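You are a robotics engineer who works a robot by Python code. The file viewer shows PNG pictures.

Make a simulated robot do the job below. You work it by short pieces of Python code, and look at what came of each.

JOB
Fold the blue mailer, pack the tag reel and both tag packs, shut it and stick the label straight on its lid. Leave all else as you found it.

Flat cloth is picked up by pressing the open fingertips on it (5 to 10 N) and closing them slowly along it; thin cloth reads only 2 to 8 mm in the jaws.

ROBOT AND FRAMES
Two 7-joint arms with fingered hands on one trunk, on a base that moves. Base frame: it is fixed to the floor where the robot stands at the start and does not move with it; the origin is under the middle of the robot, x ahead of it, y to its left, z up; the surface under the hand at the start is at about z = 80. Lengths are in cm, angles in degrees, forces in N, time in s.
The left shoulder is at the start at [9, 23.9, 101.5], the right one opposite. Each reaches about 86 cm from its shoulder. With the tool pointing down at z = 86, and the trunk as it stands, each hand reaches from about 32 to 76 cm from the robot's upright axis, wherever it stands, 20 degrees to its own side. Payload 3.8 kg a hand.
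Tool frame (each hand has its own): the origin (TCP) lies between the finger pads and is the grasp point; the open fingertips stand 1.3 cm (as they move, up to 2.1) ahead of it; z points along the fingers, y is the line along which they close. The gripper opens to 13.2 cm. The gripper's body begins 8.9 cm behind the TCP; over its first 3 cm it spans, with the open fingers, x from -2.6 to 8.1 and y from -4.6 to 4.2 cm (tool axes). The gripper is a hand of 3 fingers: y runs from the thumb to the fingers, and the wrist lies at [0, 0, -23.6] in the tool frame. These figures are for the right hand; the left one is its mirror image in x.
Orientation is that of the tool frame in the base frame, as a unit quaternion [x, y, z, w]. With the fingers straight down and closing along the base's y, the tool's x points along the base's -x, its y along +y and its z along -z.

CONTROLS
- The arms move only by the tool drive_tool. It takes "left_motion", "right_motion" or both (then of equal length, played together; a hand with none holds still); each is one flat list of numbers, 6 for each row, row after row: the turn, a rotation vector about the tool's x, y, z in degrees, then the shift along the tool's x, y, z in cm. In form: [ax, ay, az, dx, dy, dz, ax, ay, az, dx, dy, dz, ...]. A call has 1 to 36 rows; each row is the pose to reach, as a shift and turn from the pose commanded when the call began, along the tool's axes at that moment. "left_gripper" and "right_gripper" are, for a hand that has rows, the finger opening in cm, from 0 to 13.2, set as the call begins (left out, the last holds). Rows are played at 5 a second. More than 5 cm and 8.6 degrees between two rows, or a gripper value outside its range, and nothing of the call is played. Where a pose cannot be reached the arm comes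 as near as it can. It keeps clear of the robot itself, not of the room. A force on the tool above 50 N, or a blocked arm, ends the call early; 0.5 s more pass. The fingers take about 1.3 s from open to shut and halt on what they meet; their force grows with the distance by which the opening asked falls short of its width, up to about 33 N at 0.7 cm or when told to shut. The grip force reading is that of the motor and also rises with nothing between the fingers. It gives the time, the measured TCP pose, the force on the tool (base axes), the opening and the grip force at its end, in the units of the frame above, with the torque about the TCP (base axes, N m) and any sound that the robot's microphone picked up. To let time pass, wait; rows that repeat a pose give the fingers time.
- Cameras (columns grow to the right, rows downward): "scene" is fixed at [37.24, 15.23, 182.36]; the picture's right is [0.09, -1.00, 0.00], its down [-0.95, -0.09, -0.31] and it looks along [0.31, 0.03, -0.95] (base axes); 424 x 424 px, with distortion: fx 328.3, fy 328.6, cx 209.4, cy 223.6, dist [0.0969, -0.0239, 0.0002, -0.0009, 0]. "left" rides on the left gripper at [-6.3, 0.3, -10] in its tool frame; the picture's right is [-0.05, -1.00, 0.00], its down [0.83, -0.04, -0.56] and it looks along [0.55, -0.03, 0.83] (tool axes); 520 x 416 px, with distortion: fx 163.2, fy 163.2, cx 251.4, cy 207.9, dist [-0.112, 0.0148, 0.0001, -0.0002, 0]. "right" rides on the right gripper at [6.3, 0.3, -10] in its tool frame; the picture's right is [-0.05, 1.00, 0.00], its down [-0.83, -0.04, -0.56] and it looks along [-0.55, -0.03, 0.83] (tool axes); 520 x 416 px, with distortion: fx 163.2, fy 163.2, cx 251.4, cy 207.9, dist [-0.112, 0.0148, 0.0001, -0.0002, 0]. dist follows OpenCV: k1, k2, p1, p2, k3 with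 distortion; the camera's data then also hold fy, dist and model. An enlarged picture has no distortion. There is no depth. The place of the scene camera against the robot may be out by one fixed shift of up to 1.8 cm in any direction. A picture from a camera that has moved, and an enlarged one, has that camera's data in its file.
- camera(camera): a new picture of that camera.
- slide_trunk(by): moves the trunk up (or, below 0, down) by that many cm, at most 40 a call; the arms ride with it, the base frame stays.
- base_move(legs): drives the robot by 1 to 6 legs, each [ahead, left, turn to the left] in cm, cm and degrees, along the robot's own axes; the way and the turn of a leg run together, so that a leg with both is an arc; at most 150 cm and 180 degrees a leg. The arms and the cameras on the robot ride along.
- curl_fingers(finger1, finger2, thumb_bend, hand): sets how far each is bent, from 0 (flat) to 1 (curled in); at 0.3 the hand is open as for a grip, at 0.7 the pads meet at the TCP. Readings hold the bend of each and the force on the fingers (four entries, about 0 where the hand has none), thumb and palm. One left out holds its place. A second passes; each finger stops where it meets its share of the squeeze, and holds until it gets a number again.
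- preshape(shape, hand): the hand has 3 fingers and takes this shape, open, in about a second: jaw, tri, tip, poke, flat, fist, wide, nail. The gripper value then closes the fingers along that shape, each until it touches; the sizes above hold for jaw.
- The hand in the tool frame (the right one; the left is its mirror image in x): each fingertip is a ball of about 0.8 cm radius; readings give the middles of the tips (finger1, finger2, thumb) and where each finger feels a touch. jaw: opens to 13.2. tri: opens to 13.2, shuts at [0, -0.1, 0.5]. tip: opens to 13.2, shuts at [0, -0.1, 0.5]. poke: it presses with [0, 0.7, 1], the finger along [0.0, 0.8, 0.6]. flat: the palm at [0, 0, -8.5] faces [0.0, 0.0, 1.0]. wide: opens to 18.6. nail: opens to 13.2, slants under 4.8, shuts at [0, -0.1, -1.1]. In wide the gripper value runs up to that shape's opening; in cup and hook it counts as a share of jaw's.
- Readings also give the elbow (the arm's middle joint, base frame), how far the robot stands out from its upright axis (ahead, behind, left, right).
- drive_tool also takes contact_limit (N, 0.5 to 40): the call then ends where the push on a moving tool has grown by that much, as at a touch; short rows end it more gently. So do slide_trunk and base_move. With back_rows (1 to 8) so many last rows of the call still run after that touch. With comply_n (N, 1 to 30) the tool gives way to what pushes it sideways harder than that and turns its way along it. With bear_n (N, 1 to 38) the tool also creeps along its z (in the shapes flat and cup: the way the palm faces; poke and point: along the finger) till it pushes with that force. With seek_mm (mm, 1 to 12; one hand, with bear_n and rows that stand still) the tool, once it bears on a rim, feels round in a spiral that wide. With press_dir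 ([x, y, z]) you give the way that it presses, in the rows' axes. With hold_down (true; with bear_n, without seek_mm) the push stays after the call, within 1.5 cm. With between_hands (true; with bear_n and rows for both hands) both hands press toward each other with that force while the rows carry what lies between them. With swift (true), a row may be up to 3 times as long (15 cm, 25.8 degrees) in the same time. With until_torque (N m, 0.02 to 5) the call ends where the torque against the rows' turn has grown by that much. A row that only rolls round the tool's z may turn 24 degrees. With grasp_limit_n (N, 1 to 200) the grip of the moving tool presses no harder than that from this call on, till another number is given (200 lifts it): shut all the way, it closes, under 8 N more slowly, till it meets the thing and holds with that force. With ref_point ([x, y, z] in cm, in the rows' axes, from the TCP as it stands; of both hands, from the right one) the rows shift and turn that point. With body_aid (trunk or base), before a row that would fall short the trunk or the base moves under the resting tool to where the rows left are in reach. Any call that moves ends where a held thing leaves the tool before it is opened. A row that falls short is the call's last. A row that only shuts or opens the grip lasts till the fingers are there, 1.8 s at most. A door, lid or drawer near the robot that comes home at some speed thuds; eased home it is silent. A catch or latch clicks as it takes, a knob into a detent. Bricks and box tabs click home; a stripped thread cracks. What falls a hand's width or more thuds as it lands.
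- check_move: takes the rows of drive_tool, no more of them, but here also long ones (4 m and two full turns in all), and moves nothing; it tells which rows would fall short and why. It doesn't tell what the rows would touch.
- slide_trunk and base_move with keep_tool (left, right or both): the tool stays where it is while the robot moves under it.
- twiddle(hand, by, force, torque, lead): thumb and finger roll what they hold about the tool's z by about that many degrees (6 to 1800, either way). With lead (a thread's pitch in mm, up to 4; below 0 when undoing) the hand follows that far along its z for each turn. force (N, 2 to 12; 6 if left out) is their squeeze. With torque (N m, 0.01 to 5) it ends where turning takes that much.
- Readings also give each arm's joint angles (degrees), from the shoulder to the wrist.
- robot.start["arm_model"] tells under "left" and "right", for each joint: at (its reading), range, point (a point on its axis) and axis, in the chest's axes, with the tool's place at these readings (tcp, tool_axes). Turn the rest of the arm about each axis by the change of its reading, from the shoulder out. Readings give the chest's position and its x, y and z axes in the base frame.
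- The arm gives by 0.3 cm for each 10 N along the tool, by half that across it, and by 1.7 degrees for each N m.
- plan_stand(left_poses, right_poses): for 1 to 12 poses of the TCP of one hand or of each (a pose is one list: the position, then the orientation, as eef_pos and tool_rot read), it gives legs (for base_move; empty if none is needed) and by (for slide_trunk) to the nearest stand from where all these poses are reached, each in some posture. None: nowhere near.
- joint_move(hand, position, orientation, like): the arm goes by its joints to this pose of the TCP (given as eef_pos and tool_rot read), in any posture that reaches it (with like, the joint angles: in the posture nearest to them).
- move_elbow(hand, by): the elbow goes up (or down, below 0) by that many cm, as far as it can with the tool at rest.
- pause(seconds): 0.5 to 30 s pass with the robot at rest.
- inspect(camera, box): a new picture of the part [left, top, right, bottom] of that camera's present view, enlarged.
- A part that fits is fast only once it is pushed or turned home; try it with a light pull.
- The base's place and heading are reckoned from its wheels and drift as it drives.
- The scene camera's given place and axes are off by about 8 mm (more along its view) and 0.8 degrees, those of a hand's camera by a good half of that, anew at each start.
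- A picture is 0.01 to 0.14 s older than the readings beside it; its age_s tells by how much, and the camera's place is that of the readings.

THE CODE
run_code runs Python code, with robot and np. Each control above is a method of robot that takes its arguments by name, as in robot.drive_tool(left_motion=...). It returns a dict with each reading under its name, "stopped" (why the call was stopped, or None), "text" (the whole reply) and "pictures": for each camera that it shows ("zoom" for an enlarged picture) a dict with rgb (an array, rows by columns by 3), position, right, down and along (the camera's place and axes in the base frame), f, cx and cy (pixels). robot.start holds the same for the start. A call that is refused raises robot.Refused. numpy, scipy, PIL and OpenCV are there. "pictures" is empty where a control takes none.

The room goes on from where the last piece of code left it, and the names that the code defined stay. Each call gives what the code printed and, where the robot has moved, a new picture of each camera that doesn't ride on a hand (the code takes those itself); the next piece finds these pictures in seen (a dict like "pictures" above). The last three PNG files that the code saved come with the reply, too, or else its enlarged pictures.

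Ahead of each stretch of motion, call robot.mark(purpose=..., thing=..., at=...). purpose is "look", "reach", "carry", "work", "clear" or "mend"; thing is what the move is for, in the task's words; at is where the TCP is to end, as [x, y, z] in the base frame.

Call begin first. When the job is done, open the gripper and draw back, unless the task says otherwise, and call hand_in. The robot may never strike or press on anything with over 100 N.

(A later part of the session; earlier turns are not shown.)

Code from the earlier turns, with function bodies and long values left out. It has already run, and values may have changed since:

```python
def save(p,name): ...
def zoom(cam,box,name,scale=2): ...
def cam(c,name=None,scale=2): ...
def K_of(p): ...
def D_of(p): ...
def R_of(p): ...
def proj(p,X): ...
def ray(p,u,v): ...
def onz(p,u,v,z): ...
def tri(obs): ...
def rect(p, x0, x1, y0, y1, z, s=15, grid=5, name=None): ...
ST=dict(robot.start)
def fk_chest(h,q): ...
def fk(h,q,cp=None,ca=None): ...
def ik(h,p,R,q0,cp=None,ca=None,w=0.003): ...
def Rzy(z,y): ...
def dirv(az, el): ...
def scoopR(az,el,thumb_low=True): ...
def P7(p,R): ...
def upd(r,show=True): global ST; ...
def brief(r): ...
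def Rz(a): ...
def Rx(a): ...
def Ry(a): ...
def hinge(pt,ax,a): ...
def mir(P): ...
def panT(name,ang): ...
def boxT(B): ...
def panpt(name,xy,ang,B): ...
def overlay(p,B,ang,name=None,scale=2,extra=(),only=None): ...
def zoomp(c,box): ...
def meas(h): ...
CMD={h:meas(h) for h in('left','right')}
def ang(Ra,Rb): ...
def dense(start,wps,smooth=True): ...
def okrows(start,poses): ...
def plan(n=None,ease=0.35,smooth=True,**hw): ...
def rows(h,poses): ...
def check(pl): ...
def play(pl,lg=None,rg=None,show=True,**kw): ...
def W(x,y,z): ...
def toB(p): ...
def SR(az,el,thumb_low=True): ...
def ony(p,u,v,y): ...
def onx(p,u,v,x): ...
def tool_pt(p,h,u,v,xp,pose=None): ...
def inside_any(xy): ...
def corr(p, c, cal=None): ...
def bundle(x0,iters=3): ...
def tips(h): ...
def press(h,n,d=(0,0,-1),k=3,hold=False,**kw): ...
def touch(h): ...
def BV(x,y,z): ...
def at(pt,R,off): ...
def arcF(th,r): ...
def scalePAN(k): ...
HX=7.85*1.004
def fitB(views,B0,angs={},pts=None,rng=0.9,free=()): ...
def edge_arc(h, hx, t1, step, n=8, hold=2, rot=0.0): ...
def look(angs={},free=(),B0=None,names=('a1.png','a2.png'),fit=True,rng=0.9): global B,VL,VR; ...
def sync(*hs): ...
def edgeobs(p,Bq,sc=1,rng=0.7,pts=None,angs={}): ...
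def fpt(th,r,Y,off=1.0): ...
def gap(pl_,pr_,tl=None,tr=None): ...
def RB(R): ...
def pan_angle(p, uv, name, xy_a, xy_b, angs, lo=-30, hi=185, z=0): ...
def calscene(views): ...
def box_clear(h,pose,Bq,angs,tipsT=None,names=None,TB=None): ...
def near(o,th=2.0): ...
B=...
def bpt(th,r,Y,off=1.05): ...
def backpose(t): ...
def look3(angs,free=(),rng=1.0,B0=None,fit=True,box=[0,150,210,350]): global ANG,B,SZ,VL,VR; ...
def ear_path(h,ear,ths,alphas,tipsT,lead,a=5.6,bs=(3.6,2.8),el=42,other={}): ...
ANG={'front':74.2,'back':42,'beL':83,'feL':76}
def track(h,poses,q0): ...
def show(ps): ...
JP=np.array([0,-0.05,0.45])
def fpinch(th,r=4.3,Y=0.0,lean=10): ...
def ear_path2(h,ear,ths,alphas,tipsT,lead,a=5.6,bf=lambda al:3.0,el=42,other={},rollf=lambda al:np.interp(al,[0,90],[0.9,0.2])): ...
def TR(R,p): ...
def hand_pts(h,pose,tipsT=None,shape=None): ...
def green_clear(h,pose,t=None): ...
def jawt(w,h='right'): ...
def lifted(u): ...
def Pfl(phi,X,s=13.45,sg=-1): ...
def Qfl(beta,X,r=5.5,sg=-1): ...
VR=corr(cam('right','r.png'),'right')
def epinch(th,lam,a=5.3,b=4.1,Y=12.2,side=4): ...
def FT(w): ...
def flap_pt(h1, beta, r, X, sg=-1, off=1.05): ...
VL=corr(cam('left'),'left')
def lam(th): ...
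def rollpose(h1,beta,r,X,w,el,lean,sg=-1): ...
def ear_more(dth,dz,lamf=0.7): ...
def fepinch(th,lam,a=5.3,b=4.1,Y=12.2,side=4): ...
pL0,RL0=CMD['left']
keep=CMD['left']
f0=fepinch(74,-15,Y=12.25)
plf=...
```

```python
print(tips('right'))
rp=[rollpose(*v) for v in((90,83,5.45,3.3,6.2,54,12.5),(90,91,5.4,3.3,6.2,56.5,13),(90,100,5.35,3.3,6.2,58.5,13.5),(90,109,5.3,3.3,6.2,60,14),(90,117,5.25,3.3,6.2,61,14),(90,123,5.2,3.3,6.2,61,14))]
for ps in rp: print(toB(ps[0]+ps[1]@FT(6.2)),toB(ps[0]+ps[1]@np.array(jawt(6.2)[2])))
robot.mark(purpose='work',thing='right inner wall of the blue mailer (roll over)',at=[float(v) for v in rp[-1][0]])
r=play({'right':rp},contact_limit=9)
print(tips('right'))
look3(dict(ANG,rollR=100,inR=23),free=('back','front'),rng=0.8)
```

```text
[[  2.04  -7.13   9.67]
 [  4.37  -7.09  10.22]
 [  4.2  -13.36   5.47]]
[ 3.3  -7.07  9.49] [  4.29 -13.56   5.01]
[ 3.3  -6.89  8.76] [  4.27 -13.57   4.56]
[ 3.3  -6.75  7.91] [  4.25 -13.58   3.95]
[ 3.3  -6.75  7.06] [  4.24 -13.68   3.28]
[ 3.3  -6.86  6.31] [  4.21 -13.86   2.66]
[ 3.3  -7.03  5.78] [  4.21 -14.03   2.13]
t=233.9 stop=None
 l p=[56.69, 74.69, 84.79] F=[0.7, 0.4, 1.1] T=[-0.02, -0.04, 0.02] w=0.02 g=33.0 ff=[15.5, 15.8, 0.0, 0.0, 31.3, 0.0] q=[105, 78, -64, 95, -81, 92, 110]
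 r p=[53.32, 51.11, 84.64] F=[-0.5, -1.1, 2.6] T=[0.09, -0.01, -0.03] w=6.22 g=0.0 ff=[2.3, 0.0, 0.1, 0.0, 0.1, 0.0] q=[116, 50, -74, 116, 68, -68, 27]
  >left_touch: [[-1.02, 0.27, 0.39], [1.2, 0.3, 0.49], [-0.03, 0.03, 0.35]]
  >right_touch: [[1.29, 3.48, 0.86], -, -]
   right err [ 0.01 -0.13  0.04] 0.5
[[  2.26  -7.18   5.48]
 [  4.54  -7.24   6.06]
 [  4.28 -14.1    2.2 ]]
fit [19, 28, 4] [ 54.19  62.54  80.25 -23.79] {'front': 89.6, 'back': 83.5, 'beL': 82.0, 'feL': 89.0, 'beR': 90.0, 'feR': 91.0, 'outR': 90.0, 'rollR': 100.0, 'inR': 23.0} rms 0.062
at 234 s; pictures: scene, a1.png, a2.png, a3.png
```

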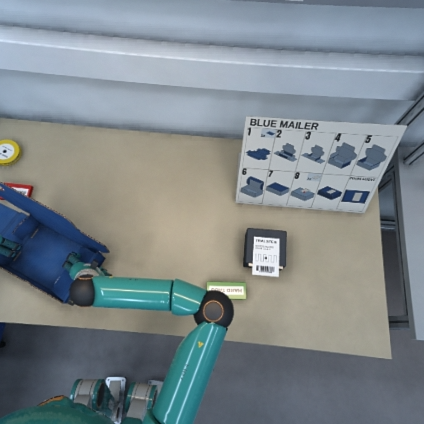

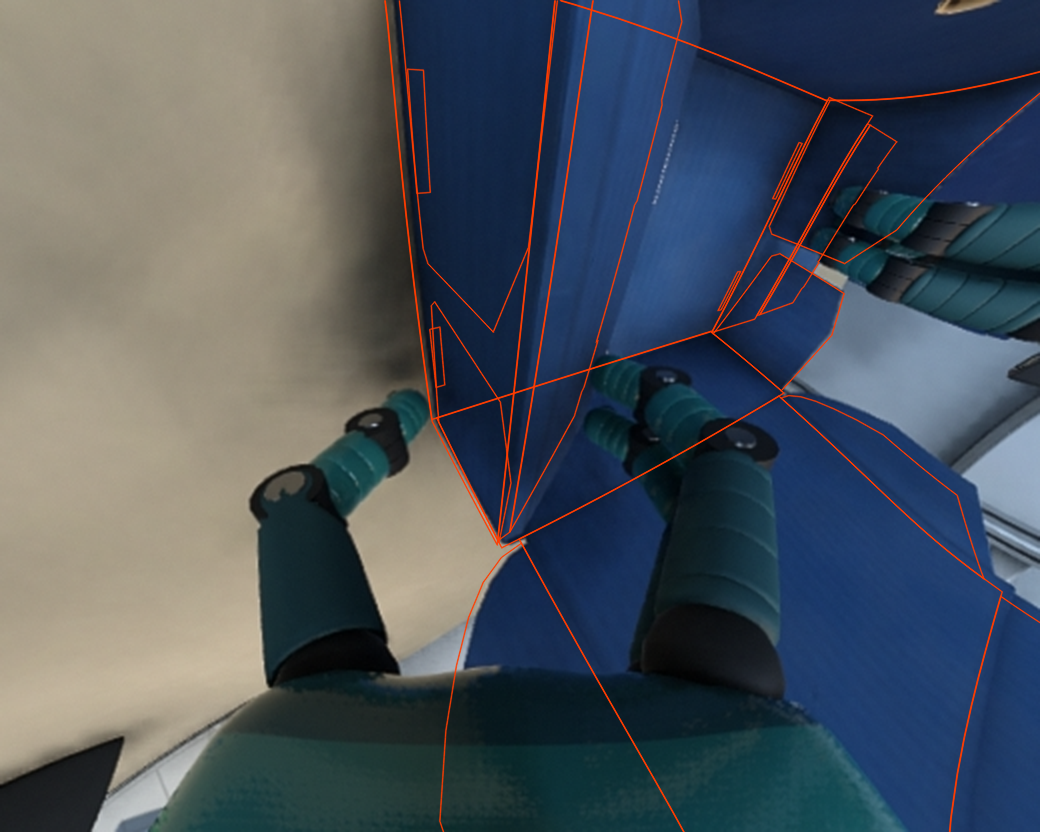

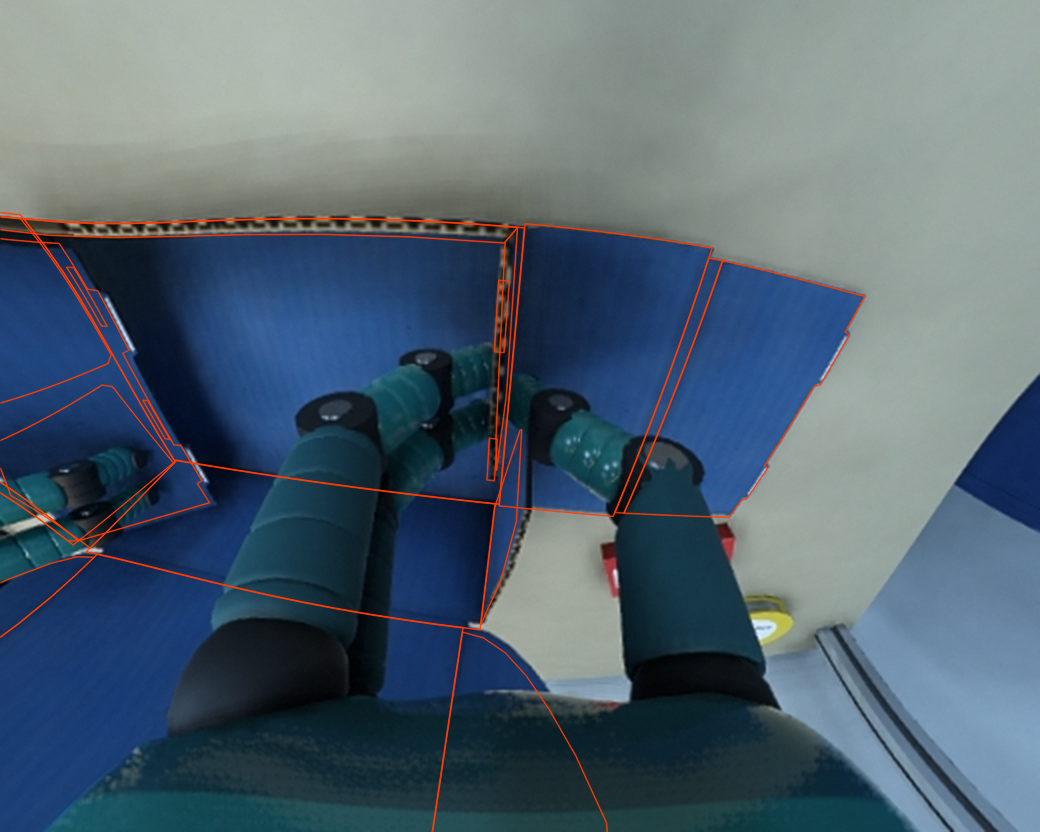

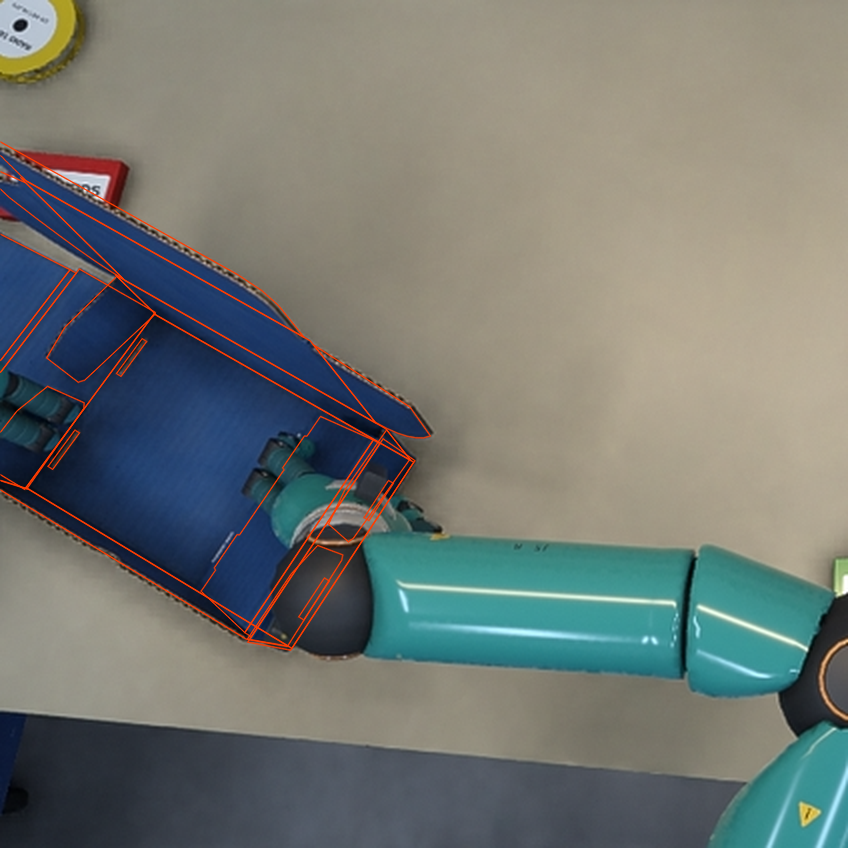

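```python
def clamppose(beta,el,X=3.3,lean=14,sg=-1,Ty=13.55,r3=4.85):
    b=np.radians(beta); Fy=11.7-r3*np.sin(b)+1.1*np.cos(b); Fz=7.53+r3*np.cos(b)+1.1*np.sin(b)
    w=(Ty-Fy)/np.sin(np.radians(el))-1.75
    return at(W(X,sg*Fy,Fz),RB(Ry(-lean))@SR(-90*sg,el),FT(w)),w
st_=[clamppose(b,el,Ty=ty) for b,el,ty in((127,64,13.95),(132,67,13.8),(138,71,13.7),(144,74.5,13.62),(150,78,13.58),(154,80,13.55))]
print([round(s[1],2) for s in st_])
r=play({'right':[s[0] for s in st_]},rg=round(st_[-1][1],2))
print(tips('right'))
look3(dict(ANG,rollR=90,inR=64),free=('back','front'),rng=0.8)
```

```text
[np.float64(5.8), np.float64(5.25), np.float64(4.66), np.float64(4.12), np.float64(3.63), np.float64(3.29)]
t=235.6 stop=None
 l p=[56.69, 74.67, 84.79] F=[0.8, -0.3, 0.9] T=[0.0, -0.01, 0.03] w=0.02 g=33.1 ff=[16.4, 15.5, 0.0, 0.0, 31.4, 0.1] q=[104, 78, -64, 95, -81, 92, 110]
 r p=[52.75, 50.82, 83.95] F=[1.6, 0.3, 3.1] T=[0.05, -0.06, -0.02] w=3.38 g=7.2 ff=[1.1, 1.7, 0.0, 0.0, 1.4, 0.0] q=[123, 39, -79, 104, 79, -84, 25]
  >left_touch: [[-1.1, 0.29, 0.36], [1.26, 0.26, 0.5], [0.0, 0.02, 0.42]]
  >right_touch: [[1.21, 2.06, 0.68], [-1.14, 1.82, 0.7], [-0.06, -1.51, 0.42]]
   right err [ 0.05 -0.21 -0.01] 0.2
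[[  2.31  -8.53   3.37]
 [  4.56  -8.75   3.92]
 [  3.54 -13.44   3.03]]
fit [25, 24, 2] [ 54.27  62.33  80.25 -23.57] {'front': 89.6, 'back': 86.0, 'beL': 82.0, 'feL': 89.0, 'beR': 90.0, 'feR': 91.0, 'outR': 90.0, 'rollR': 90.0, 'inR': 64.0} rms 0.044
at 236 s; pictures: scene, a1.png, a2.png, a3.png
```

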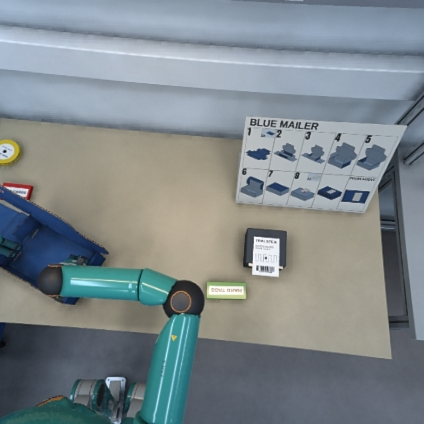

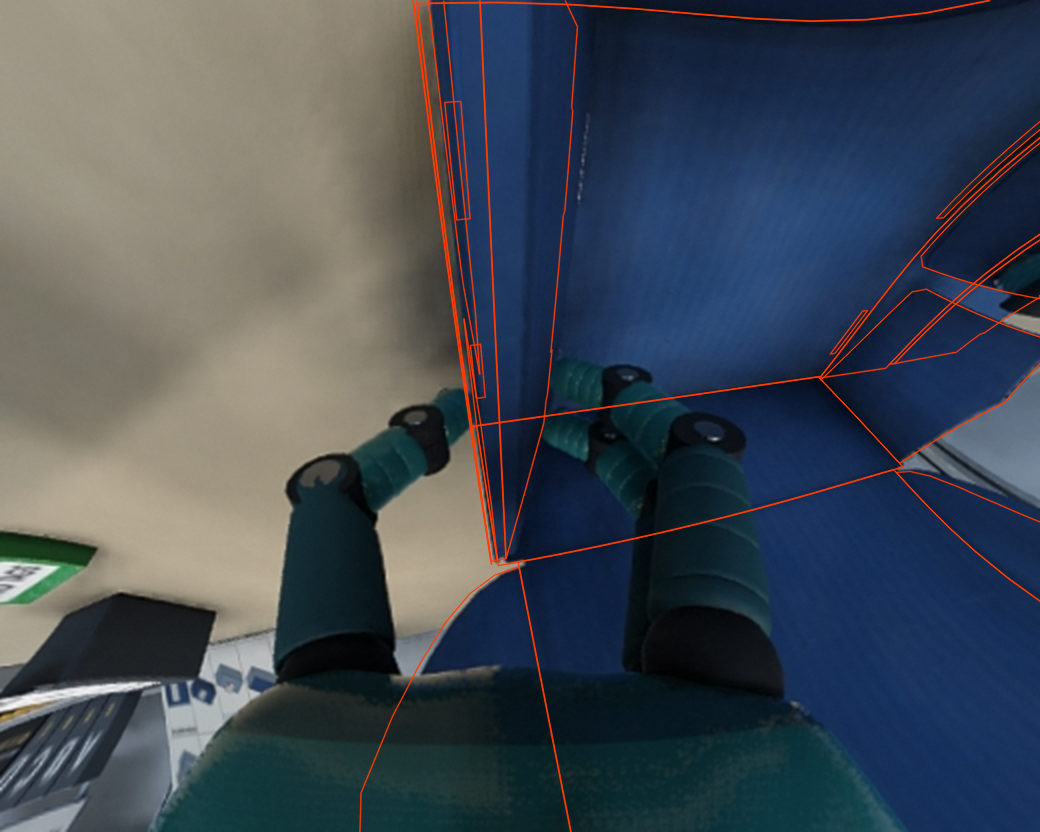

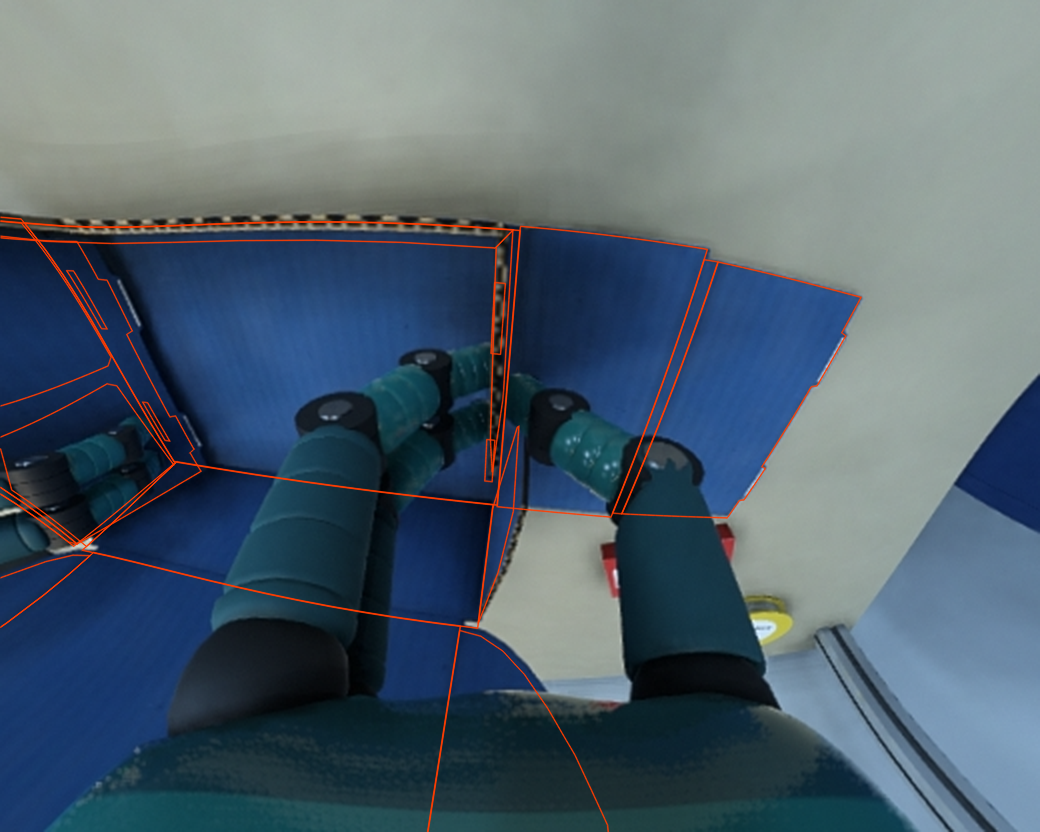

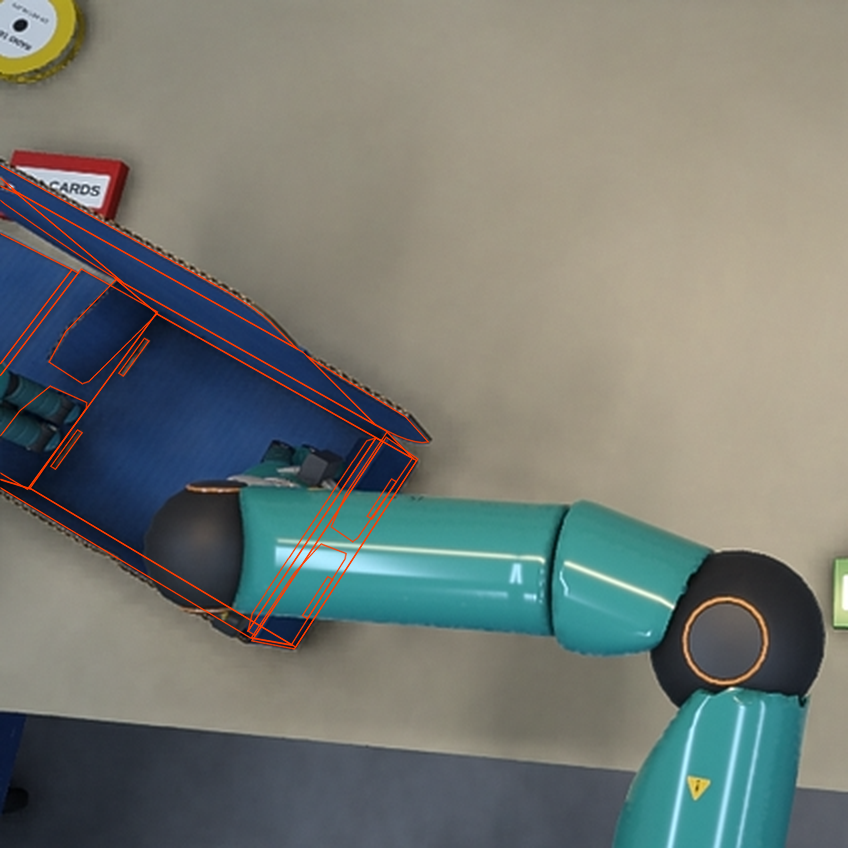

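```python
st_=[clamppose(b,el,Ty=ty) for b,el,ty in((159,82,13.5),(165,84,13.45),(171,86,13.4),(176,87,13.35),(180,87.5,13.3),(180,87.5,13.3),(180,87.5,13.3),(180,87.5,13.3))]
print([round(s[1],2) for s in st_],toB(st_[-1][0][0]))
r=play({'right':[s[0] for s in st_]},rg=0,grasp_limit_n=25)
print(r['text']); print(tips('right'))
look3(dict(ANG,rollR=90,inR=90),free=('back','front'),rng=0.8)
```

```text
[np.float64(2.86), np.float64(2.34), np.float64(1.8), np.float64(1.34), np.float64(0.95), np.float64(0.95), np.float64(0.95), np.float64(0.95)] [  3.19 -11.95   3.11]
t=237.9 stop=None
 l p=[56.76, 74.66, 84.93] F=[0.4, -2.0, 0.4] T=[-0.04, -0.03, 0.08] w=0.02 g=33.2 ff=[17.8, 14.4, 0.1, 0.0, 30.7, 0.1] q=[104, 78, -64, 95, -81, 92, 111]
 r p=[52.51, 50.17, 83.7] F=[1.2, 2.2, 6.9] T=[0.22, -0.09, 0.07] w=2.36 g=25.2 ff=[11.3, 12.5, 0.1, 0.0, 18.4, 0.0] q=[124, 36, -80, 99, 83, -89, 23]
  >left_touch: [[-1.21, 0.27, 0.39], [1.04, 0.13, 0.38], [0.01, 0.03, 0.39]]
  >right_touch: [[1.18, 1.48, 0.57], [-1.08, 1.3, 0.48], [-0.06, -0.93, 0.34]]
   right err [0.09 0.06 0.34] 0.3
t: 237.9
left_eef_pos: [56.76, 74.66, 84.93]
left_tool_rot: [0.98, -0.195, -0.003, 0.037]
left_force: [0.4, -2.0, 0.4]
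left_mean force: [0.41, -1.74, -0.45]
left_wrist_torque: [-0.04, -0.03, 0.08]
left_width: 0.02
left_finger_force: 33.2
left_shape: jaw
left_bend: [0.7, 0.7, 0.7]
left_finger forces: [17.8, 14.4, 0.1, 0.0, 30.7, 0.1]
left_fingertips: [[-1.24, 0.81, 0.45], [1.14, 0.61, 0.53], [-0.01, -0.62, 0.45]]
left_touch: [[-1.21, 0.27, 0.39], [1.04, 0.13, 0.38], [0.01, 0.03, 0.39]]
left_joint angles: [104.3, 77.5, -64.1, 95.2, -81.2, 91.6, 110.7]
left_elbow: [33.81, 94.32, 106.49]
right_eef_pos: [52.51, 50.17, 83.7]
right_tool_rot: [0.2, 0.972, -0.001, 0.124]
right_force: [1.2, 2.2, 6.9]
right_mean force: [1.21, 3.55, 6.84]
right_wrist_torque: [0.22, -0.09, 0.07]
right_width: 2.36
right_finger_force: 25.2
right_shape: jaw
right_bend: [0.63, 0.64, 0.65]
right_finger forces: [11.3, 12.5, 0.1, 0.0, 18.4, 0.0]
right_fingertips: [[1.17, 1.91, 0.42], [-1.28, 1.78, 0.41], [-0.03, -1.48, 0.19]]
right_touch: [[1.18, 1.48, 0.57], [-1.08, 1.3, 0.48], [-0.06, -0.93, 0.34]]
right_joint angles: [124.4, 36.1, -79.9, 98.7, 83.0, -88.8, 23.1]
right_elbow: [43.35, 21.71, 108.16]
right joints allow a turn about the tool's z of: [150.0, -190.0]
trunk travel left (down, up): [-33.1, 15.0]
robot x, y, heading: [1.99, 47.22, -0.2]
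stands out: [60.4, 28.1, 54.1, 31.8]
chest position: [6.8, 47.12, 103.39]
chest axes: [[0.8641, -0.004, -0.5033], [0.0046, 1.0, -0.0001], [0.5033, -0.0022, 0.8641]]
[[  2.2   -9.92   2.85]
 [  4.57 -10.05   3.45]
 [  3.35 -13.32   3.2 ]]
fit [44, 21, 3] [ 54.17  62.17  80.25 -23.62] {'front': 89.6, 'back': 85.9, 'beL': 82.0, 'feL': 89.0, 'beR': 90.0, 'feR': 91.0, 'outR': 90.0, 'rollR': 90.0, 'inR': 90.0} rms 0.027
at 238 s; pictures: scene, a1.png, a2.png, a3.png
```

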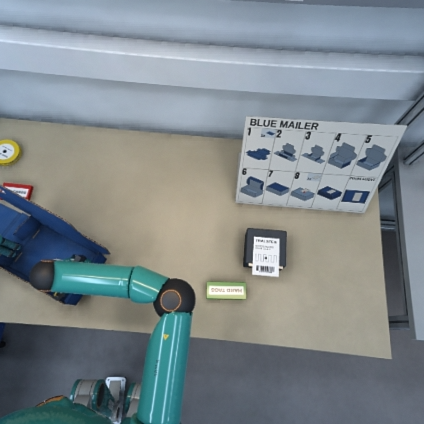

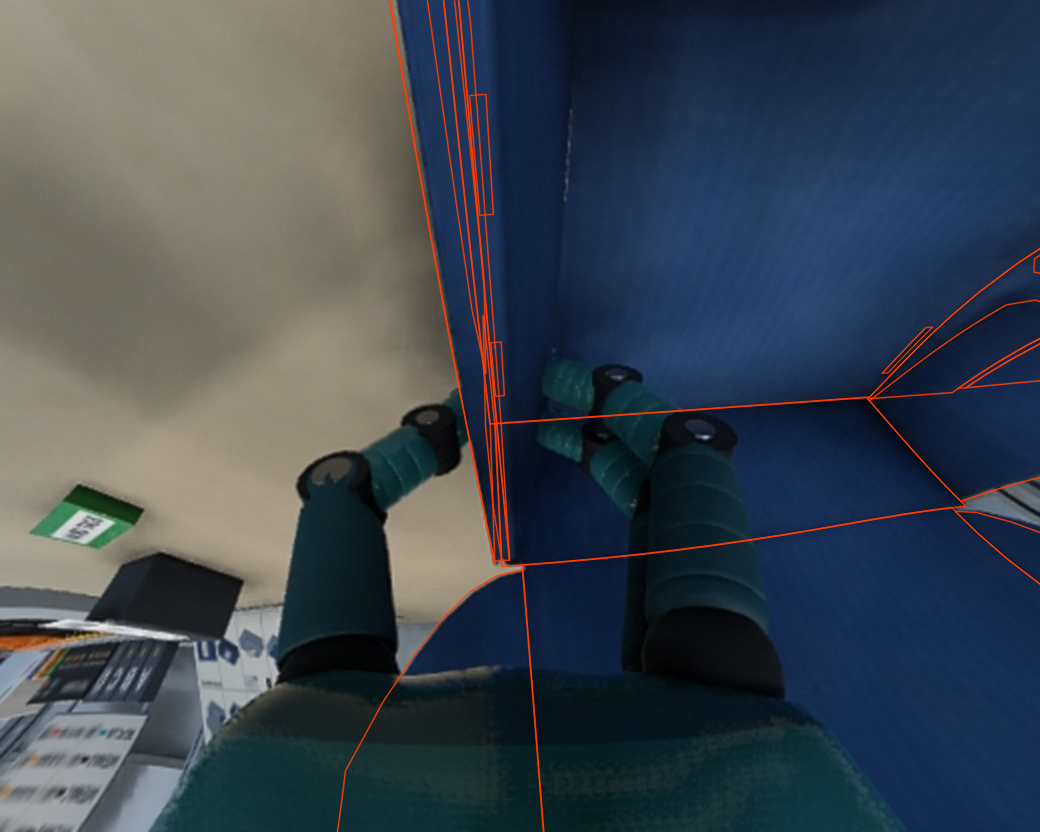

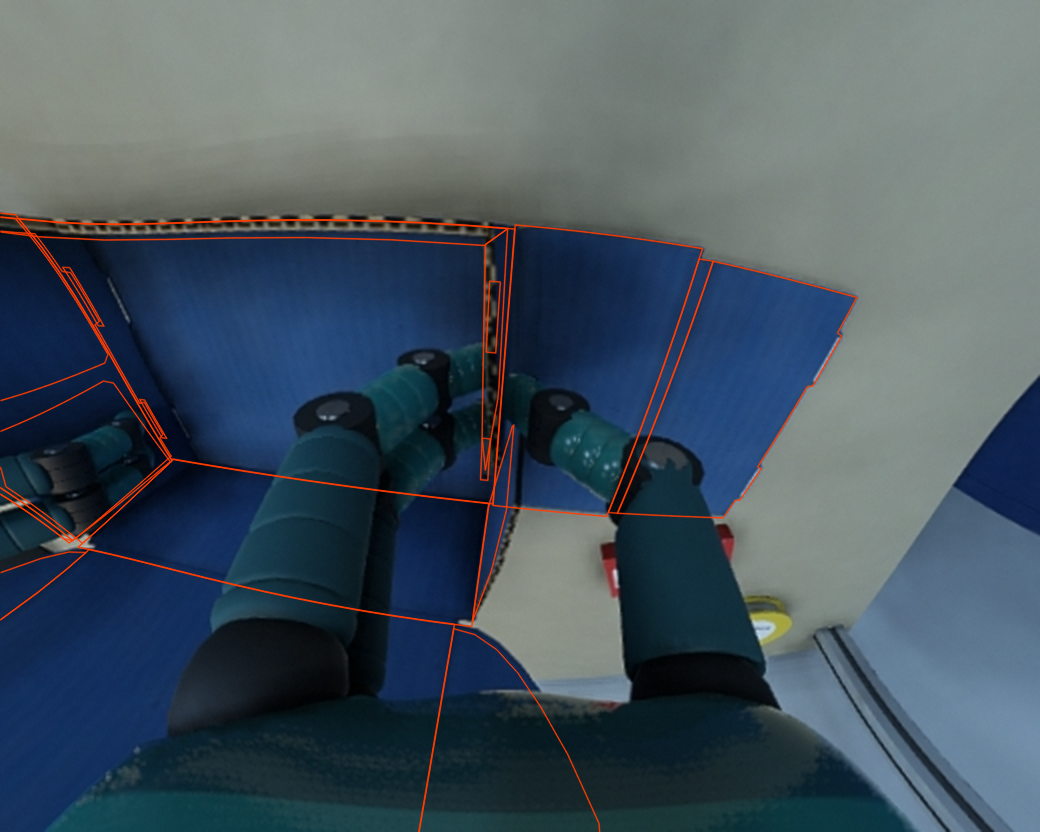

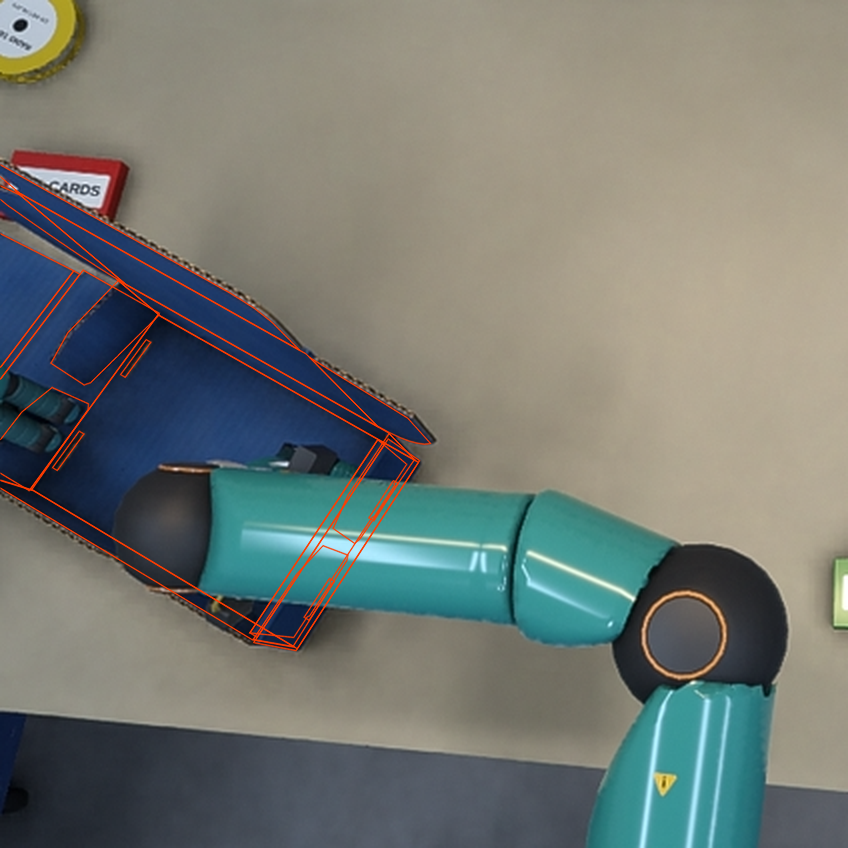

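```python
ZL=corr(zoom('left',[0,100,130,290],'z1.png'),'left'); ZR=corr(zoom('right',[180,0,340,300],'z2.png'),'right')
Z1=corr(zoom('scene',[45,280,85,320],'z3.png'),'scene')
for u,v in((108,280),(130,322)):
    print(toB(onz(VL,u/2,v/2,80.3)))
for u,v in((571,110),(565,200)):
    print(toB(onz(VR,u/2,v/2,80.3)))
```

```text
[-5.19 -9.13  0.05]
[-2.86 -9.02  0.05]
[-5.32 -9.03  0.05]
[-2.88 -9.05  0.05]
at 238 s; pictures: z1.png, z2.png, z3.png
```

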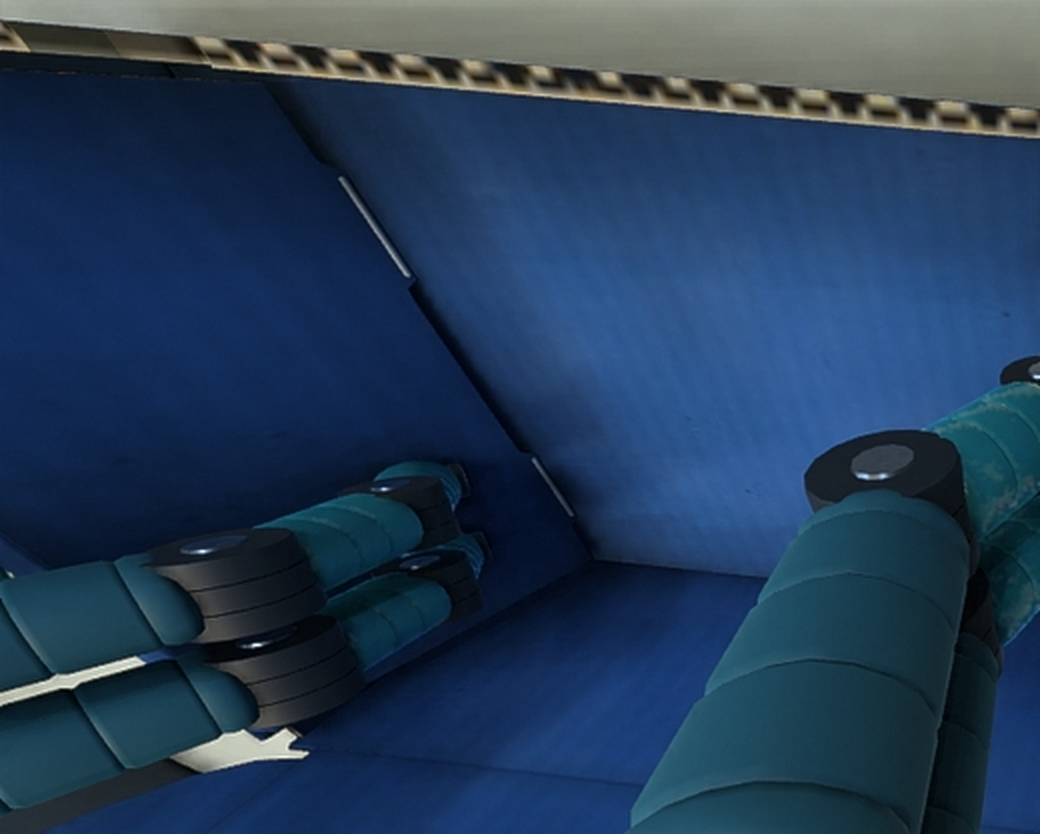

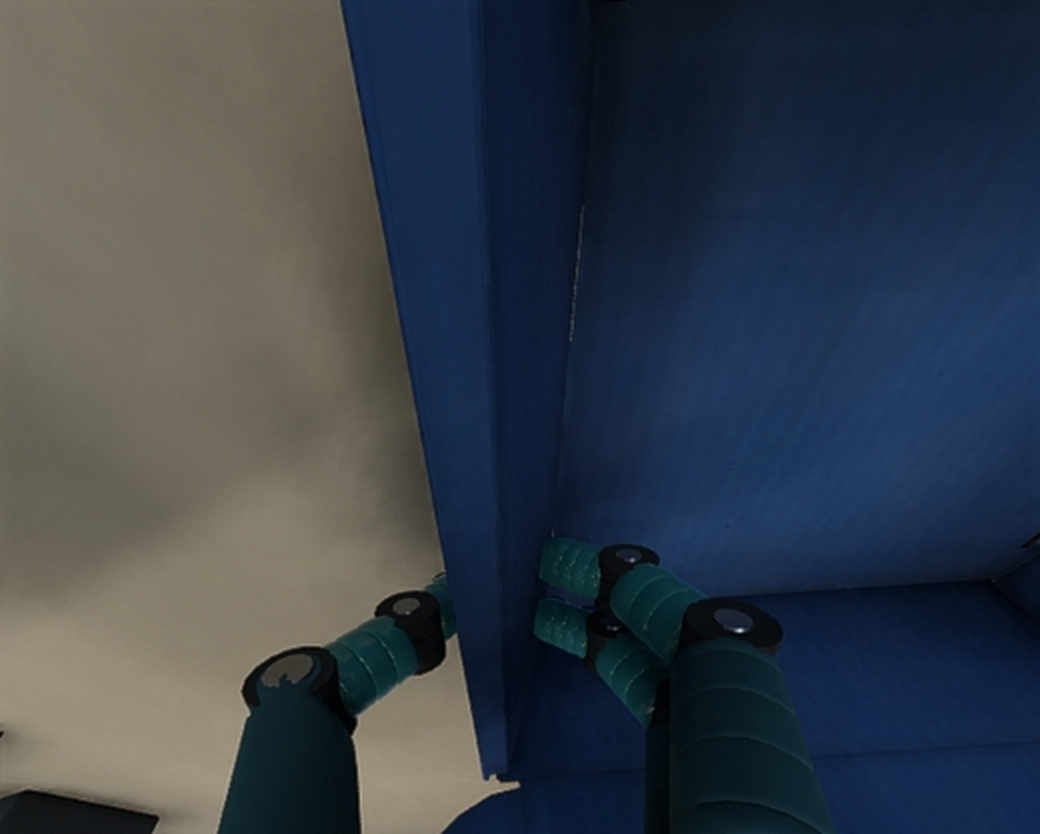

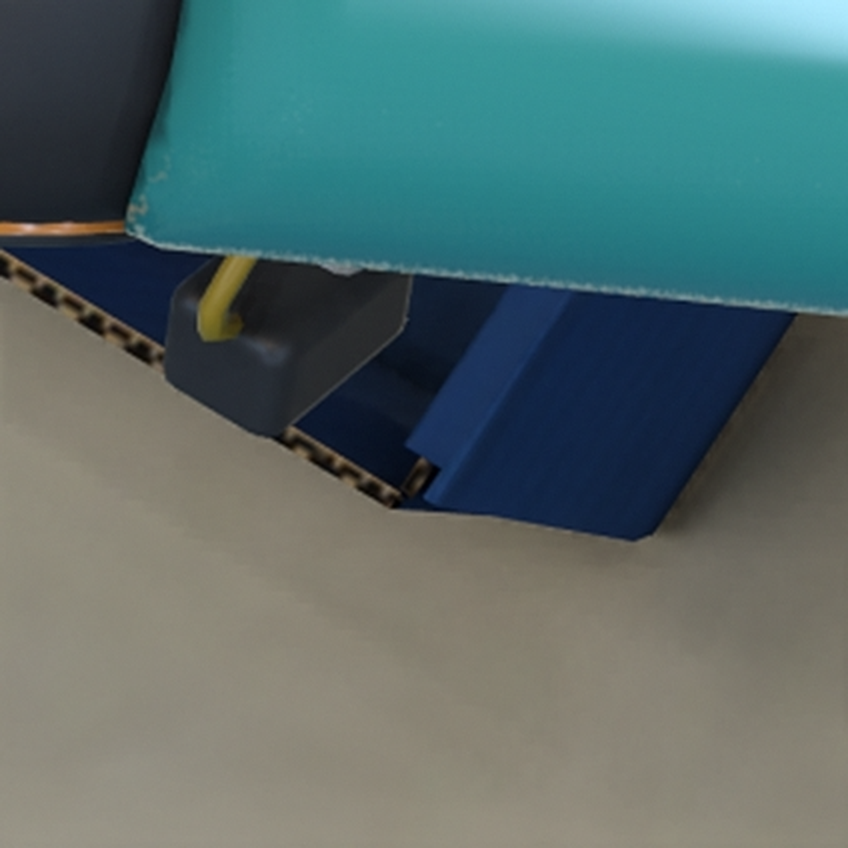

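```python
pR,RR=CMD['right']
ps=[(pR+np.array([0,0,dz])+BV(0,dy,0),RR) for dz,dy in((0.25,0.1),(0.45,0.15),(0.55,0.15),(0.55,0.15),(0.55,0.15),(0.55,0.15))]
robot.mark(purpose='work',thing='right inner wall of the blue mailer (press it out against the ears)',at=[float(v) for v in ps[-1][0]])
r=play({'right':ps},rg=0,grasp_limit_n=200)
print(tips('right'))
VL=corr(cam('left','l.png'),'left'); VR=corr(cam('right','r.png'),'right')
```

```text
t=239.3 stop=None
 l p=[56.78, 74.71, 84.95] F=[1.0, 0.4, 0.2] T=[-0.03, -0.03, -0.01] w=0.02 g=32.8 ff=[16.0, 15.9, 0.0, 0.1, 32.4, 0.1] q=[104, 78, -64, 95, -81, 92, 110]
 r p=[52.56, 50.05, 83.77] F=[-0.8, -0.1, -0.6] T=[0.02, -0.04, 0.05] w=2.03 g=23.2 ff=[5.0, 8.9, 0.0, 0.1, 14.4, 0.0] q=[125, 36, -80, 98, 84, -89, 23]
  >left_touch: [[-1.22, 0.31, 0.38], [1.12, 0.31, 0.41], [0.05, -0.01, 0.39]]
  >right_touch: [[1.17, 0.78, 0.31], [-1.1, 0.57, 0.3], [0.03, -0.55, 0.26]]
   right err [ 0.08 -0.19 -0.14] 0.3
[[  2.21 -10.34   3.18]
 [  4.56 -10.47   3.59]
 [  3.43 -13.01   3.39]]
at 239 s; pictures: scene, l.png, r.png
```

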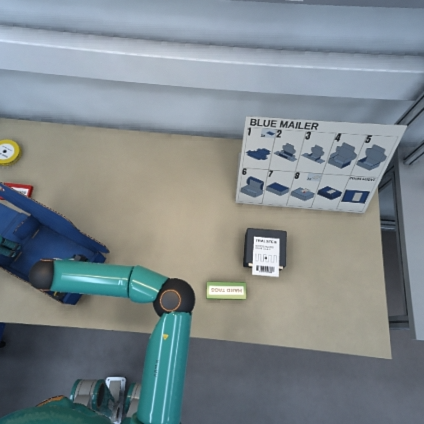

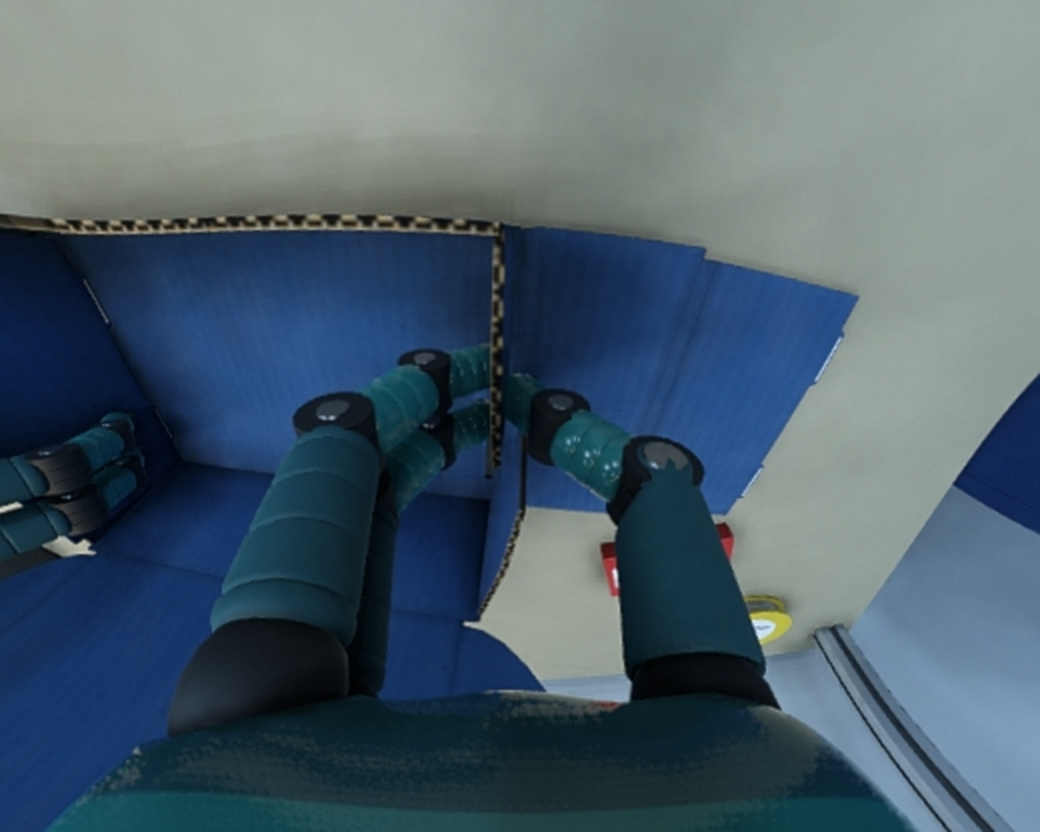

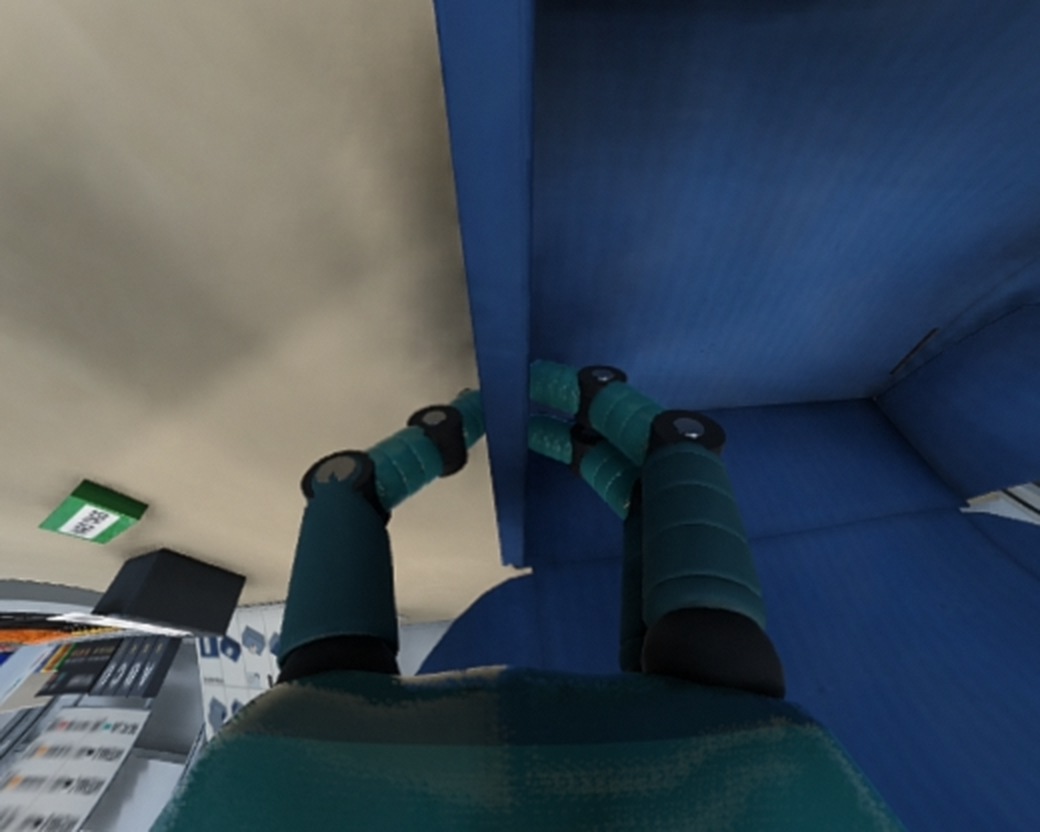

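```python
r=upd(robot.pause(seconds=1.5)); print(r['text'][:2000]); print(tips('right'))
VL=corr(cam('left','l.png'),'left'); VR=corr(cam('right','r.png'),'right')
```

```text
t=240.8 stop=None
 l p=[56.68, 74.88, 84.91] F=[0.9, 1.1, 0.6] T=[-0.01, -0.07, -0.05] w=0.02 g=33.1 ff=[15.0, 17.3, 0.0, 0.0, 33.8, 0.0] q=[104, 78, -64, 95, -81, 92, 110]
 r p=[52.56, 50.06, 83.77] F=[0.1, -1.7, -0.3] T=[-0.01, -0.01, 0.05] w=1.46 g=32.6 ff=[7.2, 11.4, 0.0, 0.0, 20.2, 0.0] q=[125, 36, -80, 98, 84, -89, 23]
  >left_touch: [[-1.15, 0.23, 0.42], [1.18, 0.29, 0.43], [0.02, 0.0, 0.38]]
  >right_touch: [[1.22, 0.61, 0.16], [-1.26, 0.7, 0.2], [-0.06, -0.35, 0.13]]
t: 240.8
left_eef_pos: [56.68, 74.88, 84.91]
left_tool_rot: [0.98, -0.197, -0.004, 0.036]
left_force: [0.9, 1.1, 0.6]
left_mean force: [0.33, 0.85, 0.23]
left_wrist_torque: [-0.01, -0.07, -0.05]
left_width: 0.02
left_finger_force: 33.1
left_shape: jaw
left_bend: [0.71, 0.7, 0.7]
left_finger forces: [15.0, 17.3, 0.0, 0.0, 33.8, 0.0]
left_fingertips: [[-1.15, 0.68, 0.35], [1.21, 0.74, 0.56], [-0.01, -0.62, 0.45]]
left_touch: [[-1.15, 0.23, 0.42], [1.18, 0.29, 0.43], [0.02, 0.0, 0.38]]
left_joint angles: [104.3, 77.6, -64.1, 95.3, -81.2, 91.6, 110.4]
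left_elbow: [33.81, 94.32, 106.49]
right_eef_pos: [52.56, 50.06, 83.77]
right_tool_rot: [0.2, 0.972, -0.005, 0.121]
right_force: [0.1, -1.7, -0.3]
right_mean force: [-0.41, -0.97, -0.14]
right_wrist_torque: [-0.01, -0.01, 0.05]
right_width: 1.46
right_finger_force: 32.6
right_shape: jaw
right_bend: [0.69, 0.69, 0.67]
right_finger forces: [7.2, 11.4, 0.0, 0.0, 20.2, 0.0]
right_fingertips: [[1.25, 1.15, 0.26], [-1.19, 1.1, 0.23], [-0.03, -0.93, 0.0]]
right_touch: [[1.22, 0.61, 0.16], [-1.26, 0.7, 0.2], [-0.06, -0.35, 0.13]]
right_joint angles: [124.6, 35.9, -79.8, 98.2, 83.6, -89.4, 22.7]
right_elbow: [43.6, 21.65, 108.38]
trunk travel left (down, up): [-33.1, 15.0]
robot x, y, heading: [1.99, 47.22, -0.2]
stands out: [60.4, 28.1, 54.2, 31.8]
chest position: [6.82, 47.11, 103.39]
chest axes: [[0.8639, -0.0039, -0.5036], [0.0045, 1.0, 0.0], [0.5036, -0.0023, 0.864]]
[[  2.22 -10.58   3.02]
 [  4.58 -10.63   3.62]
 [  3.42 -12.67   3.49]]
at 241 s; pictures: scene, l.png, r.png
```

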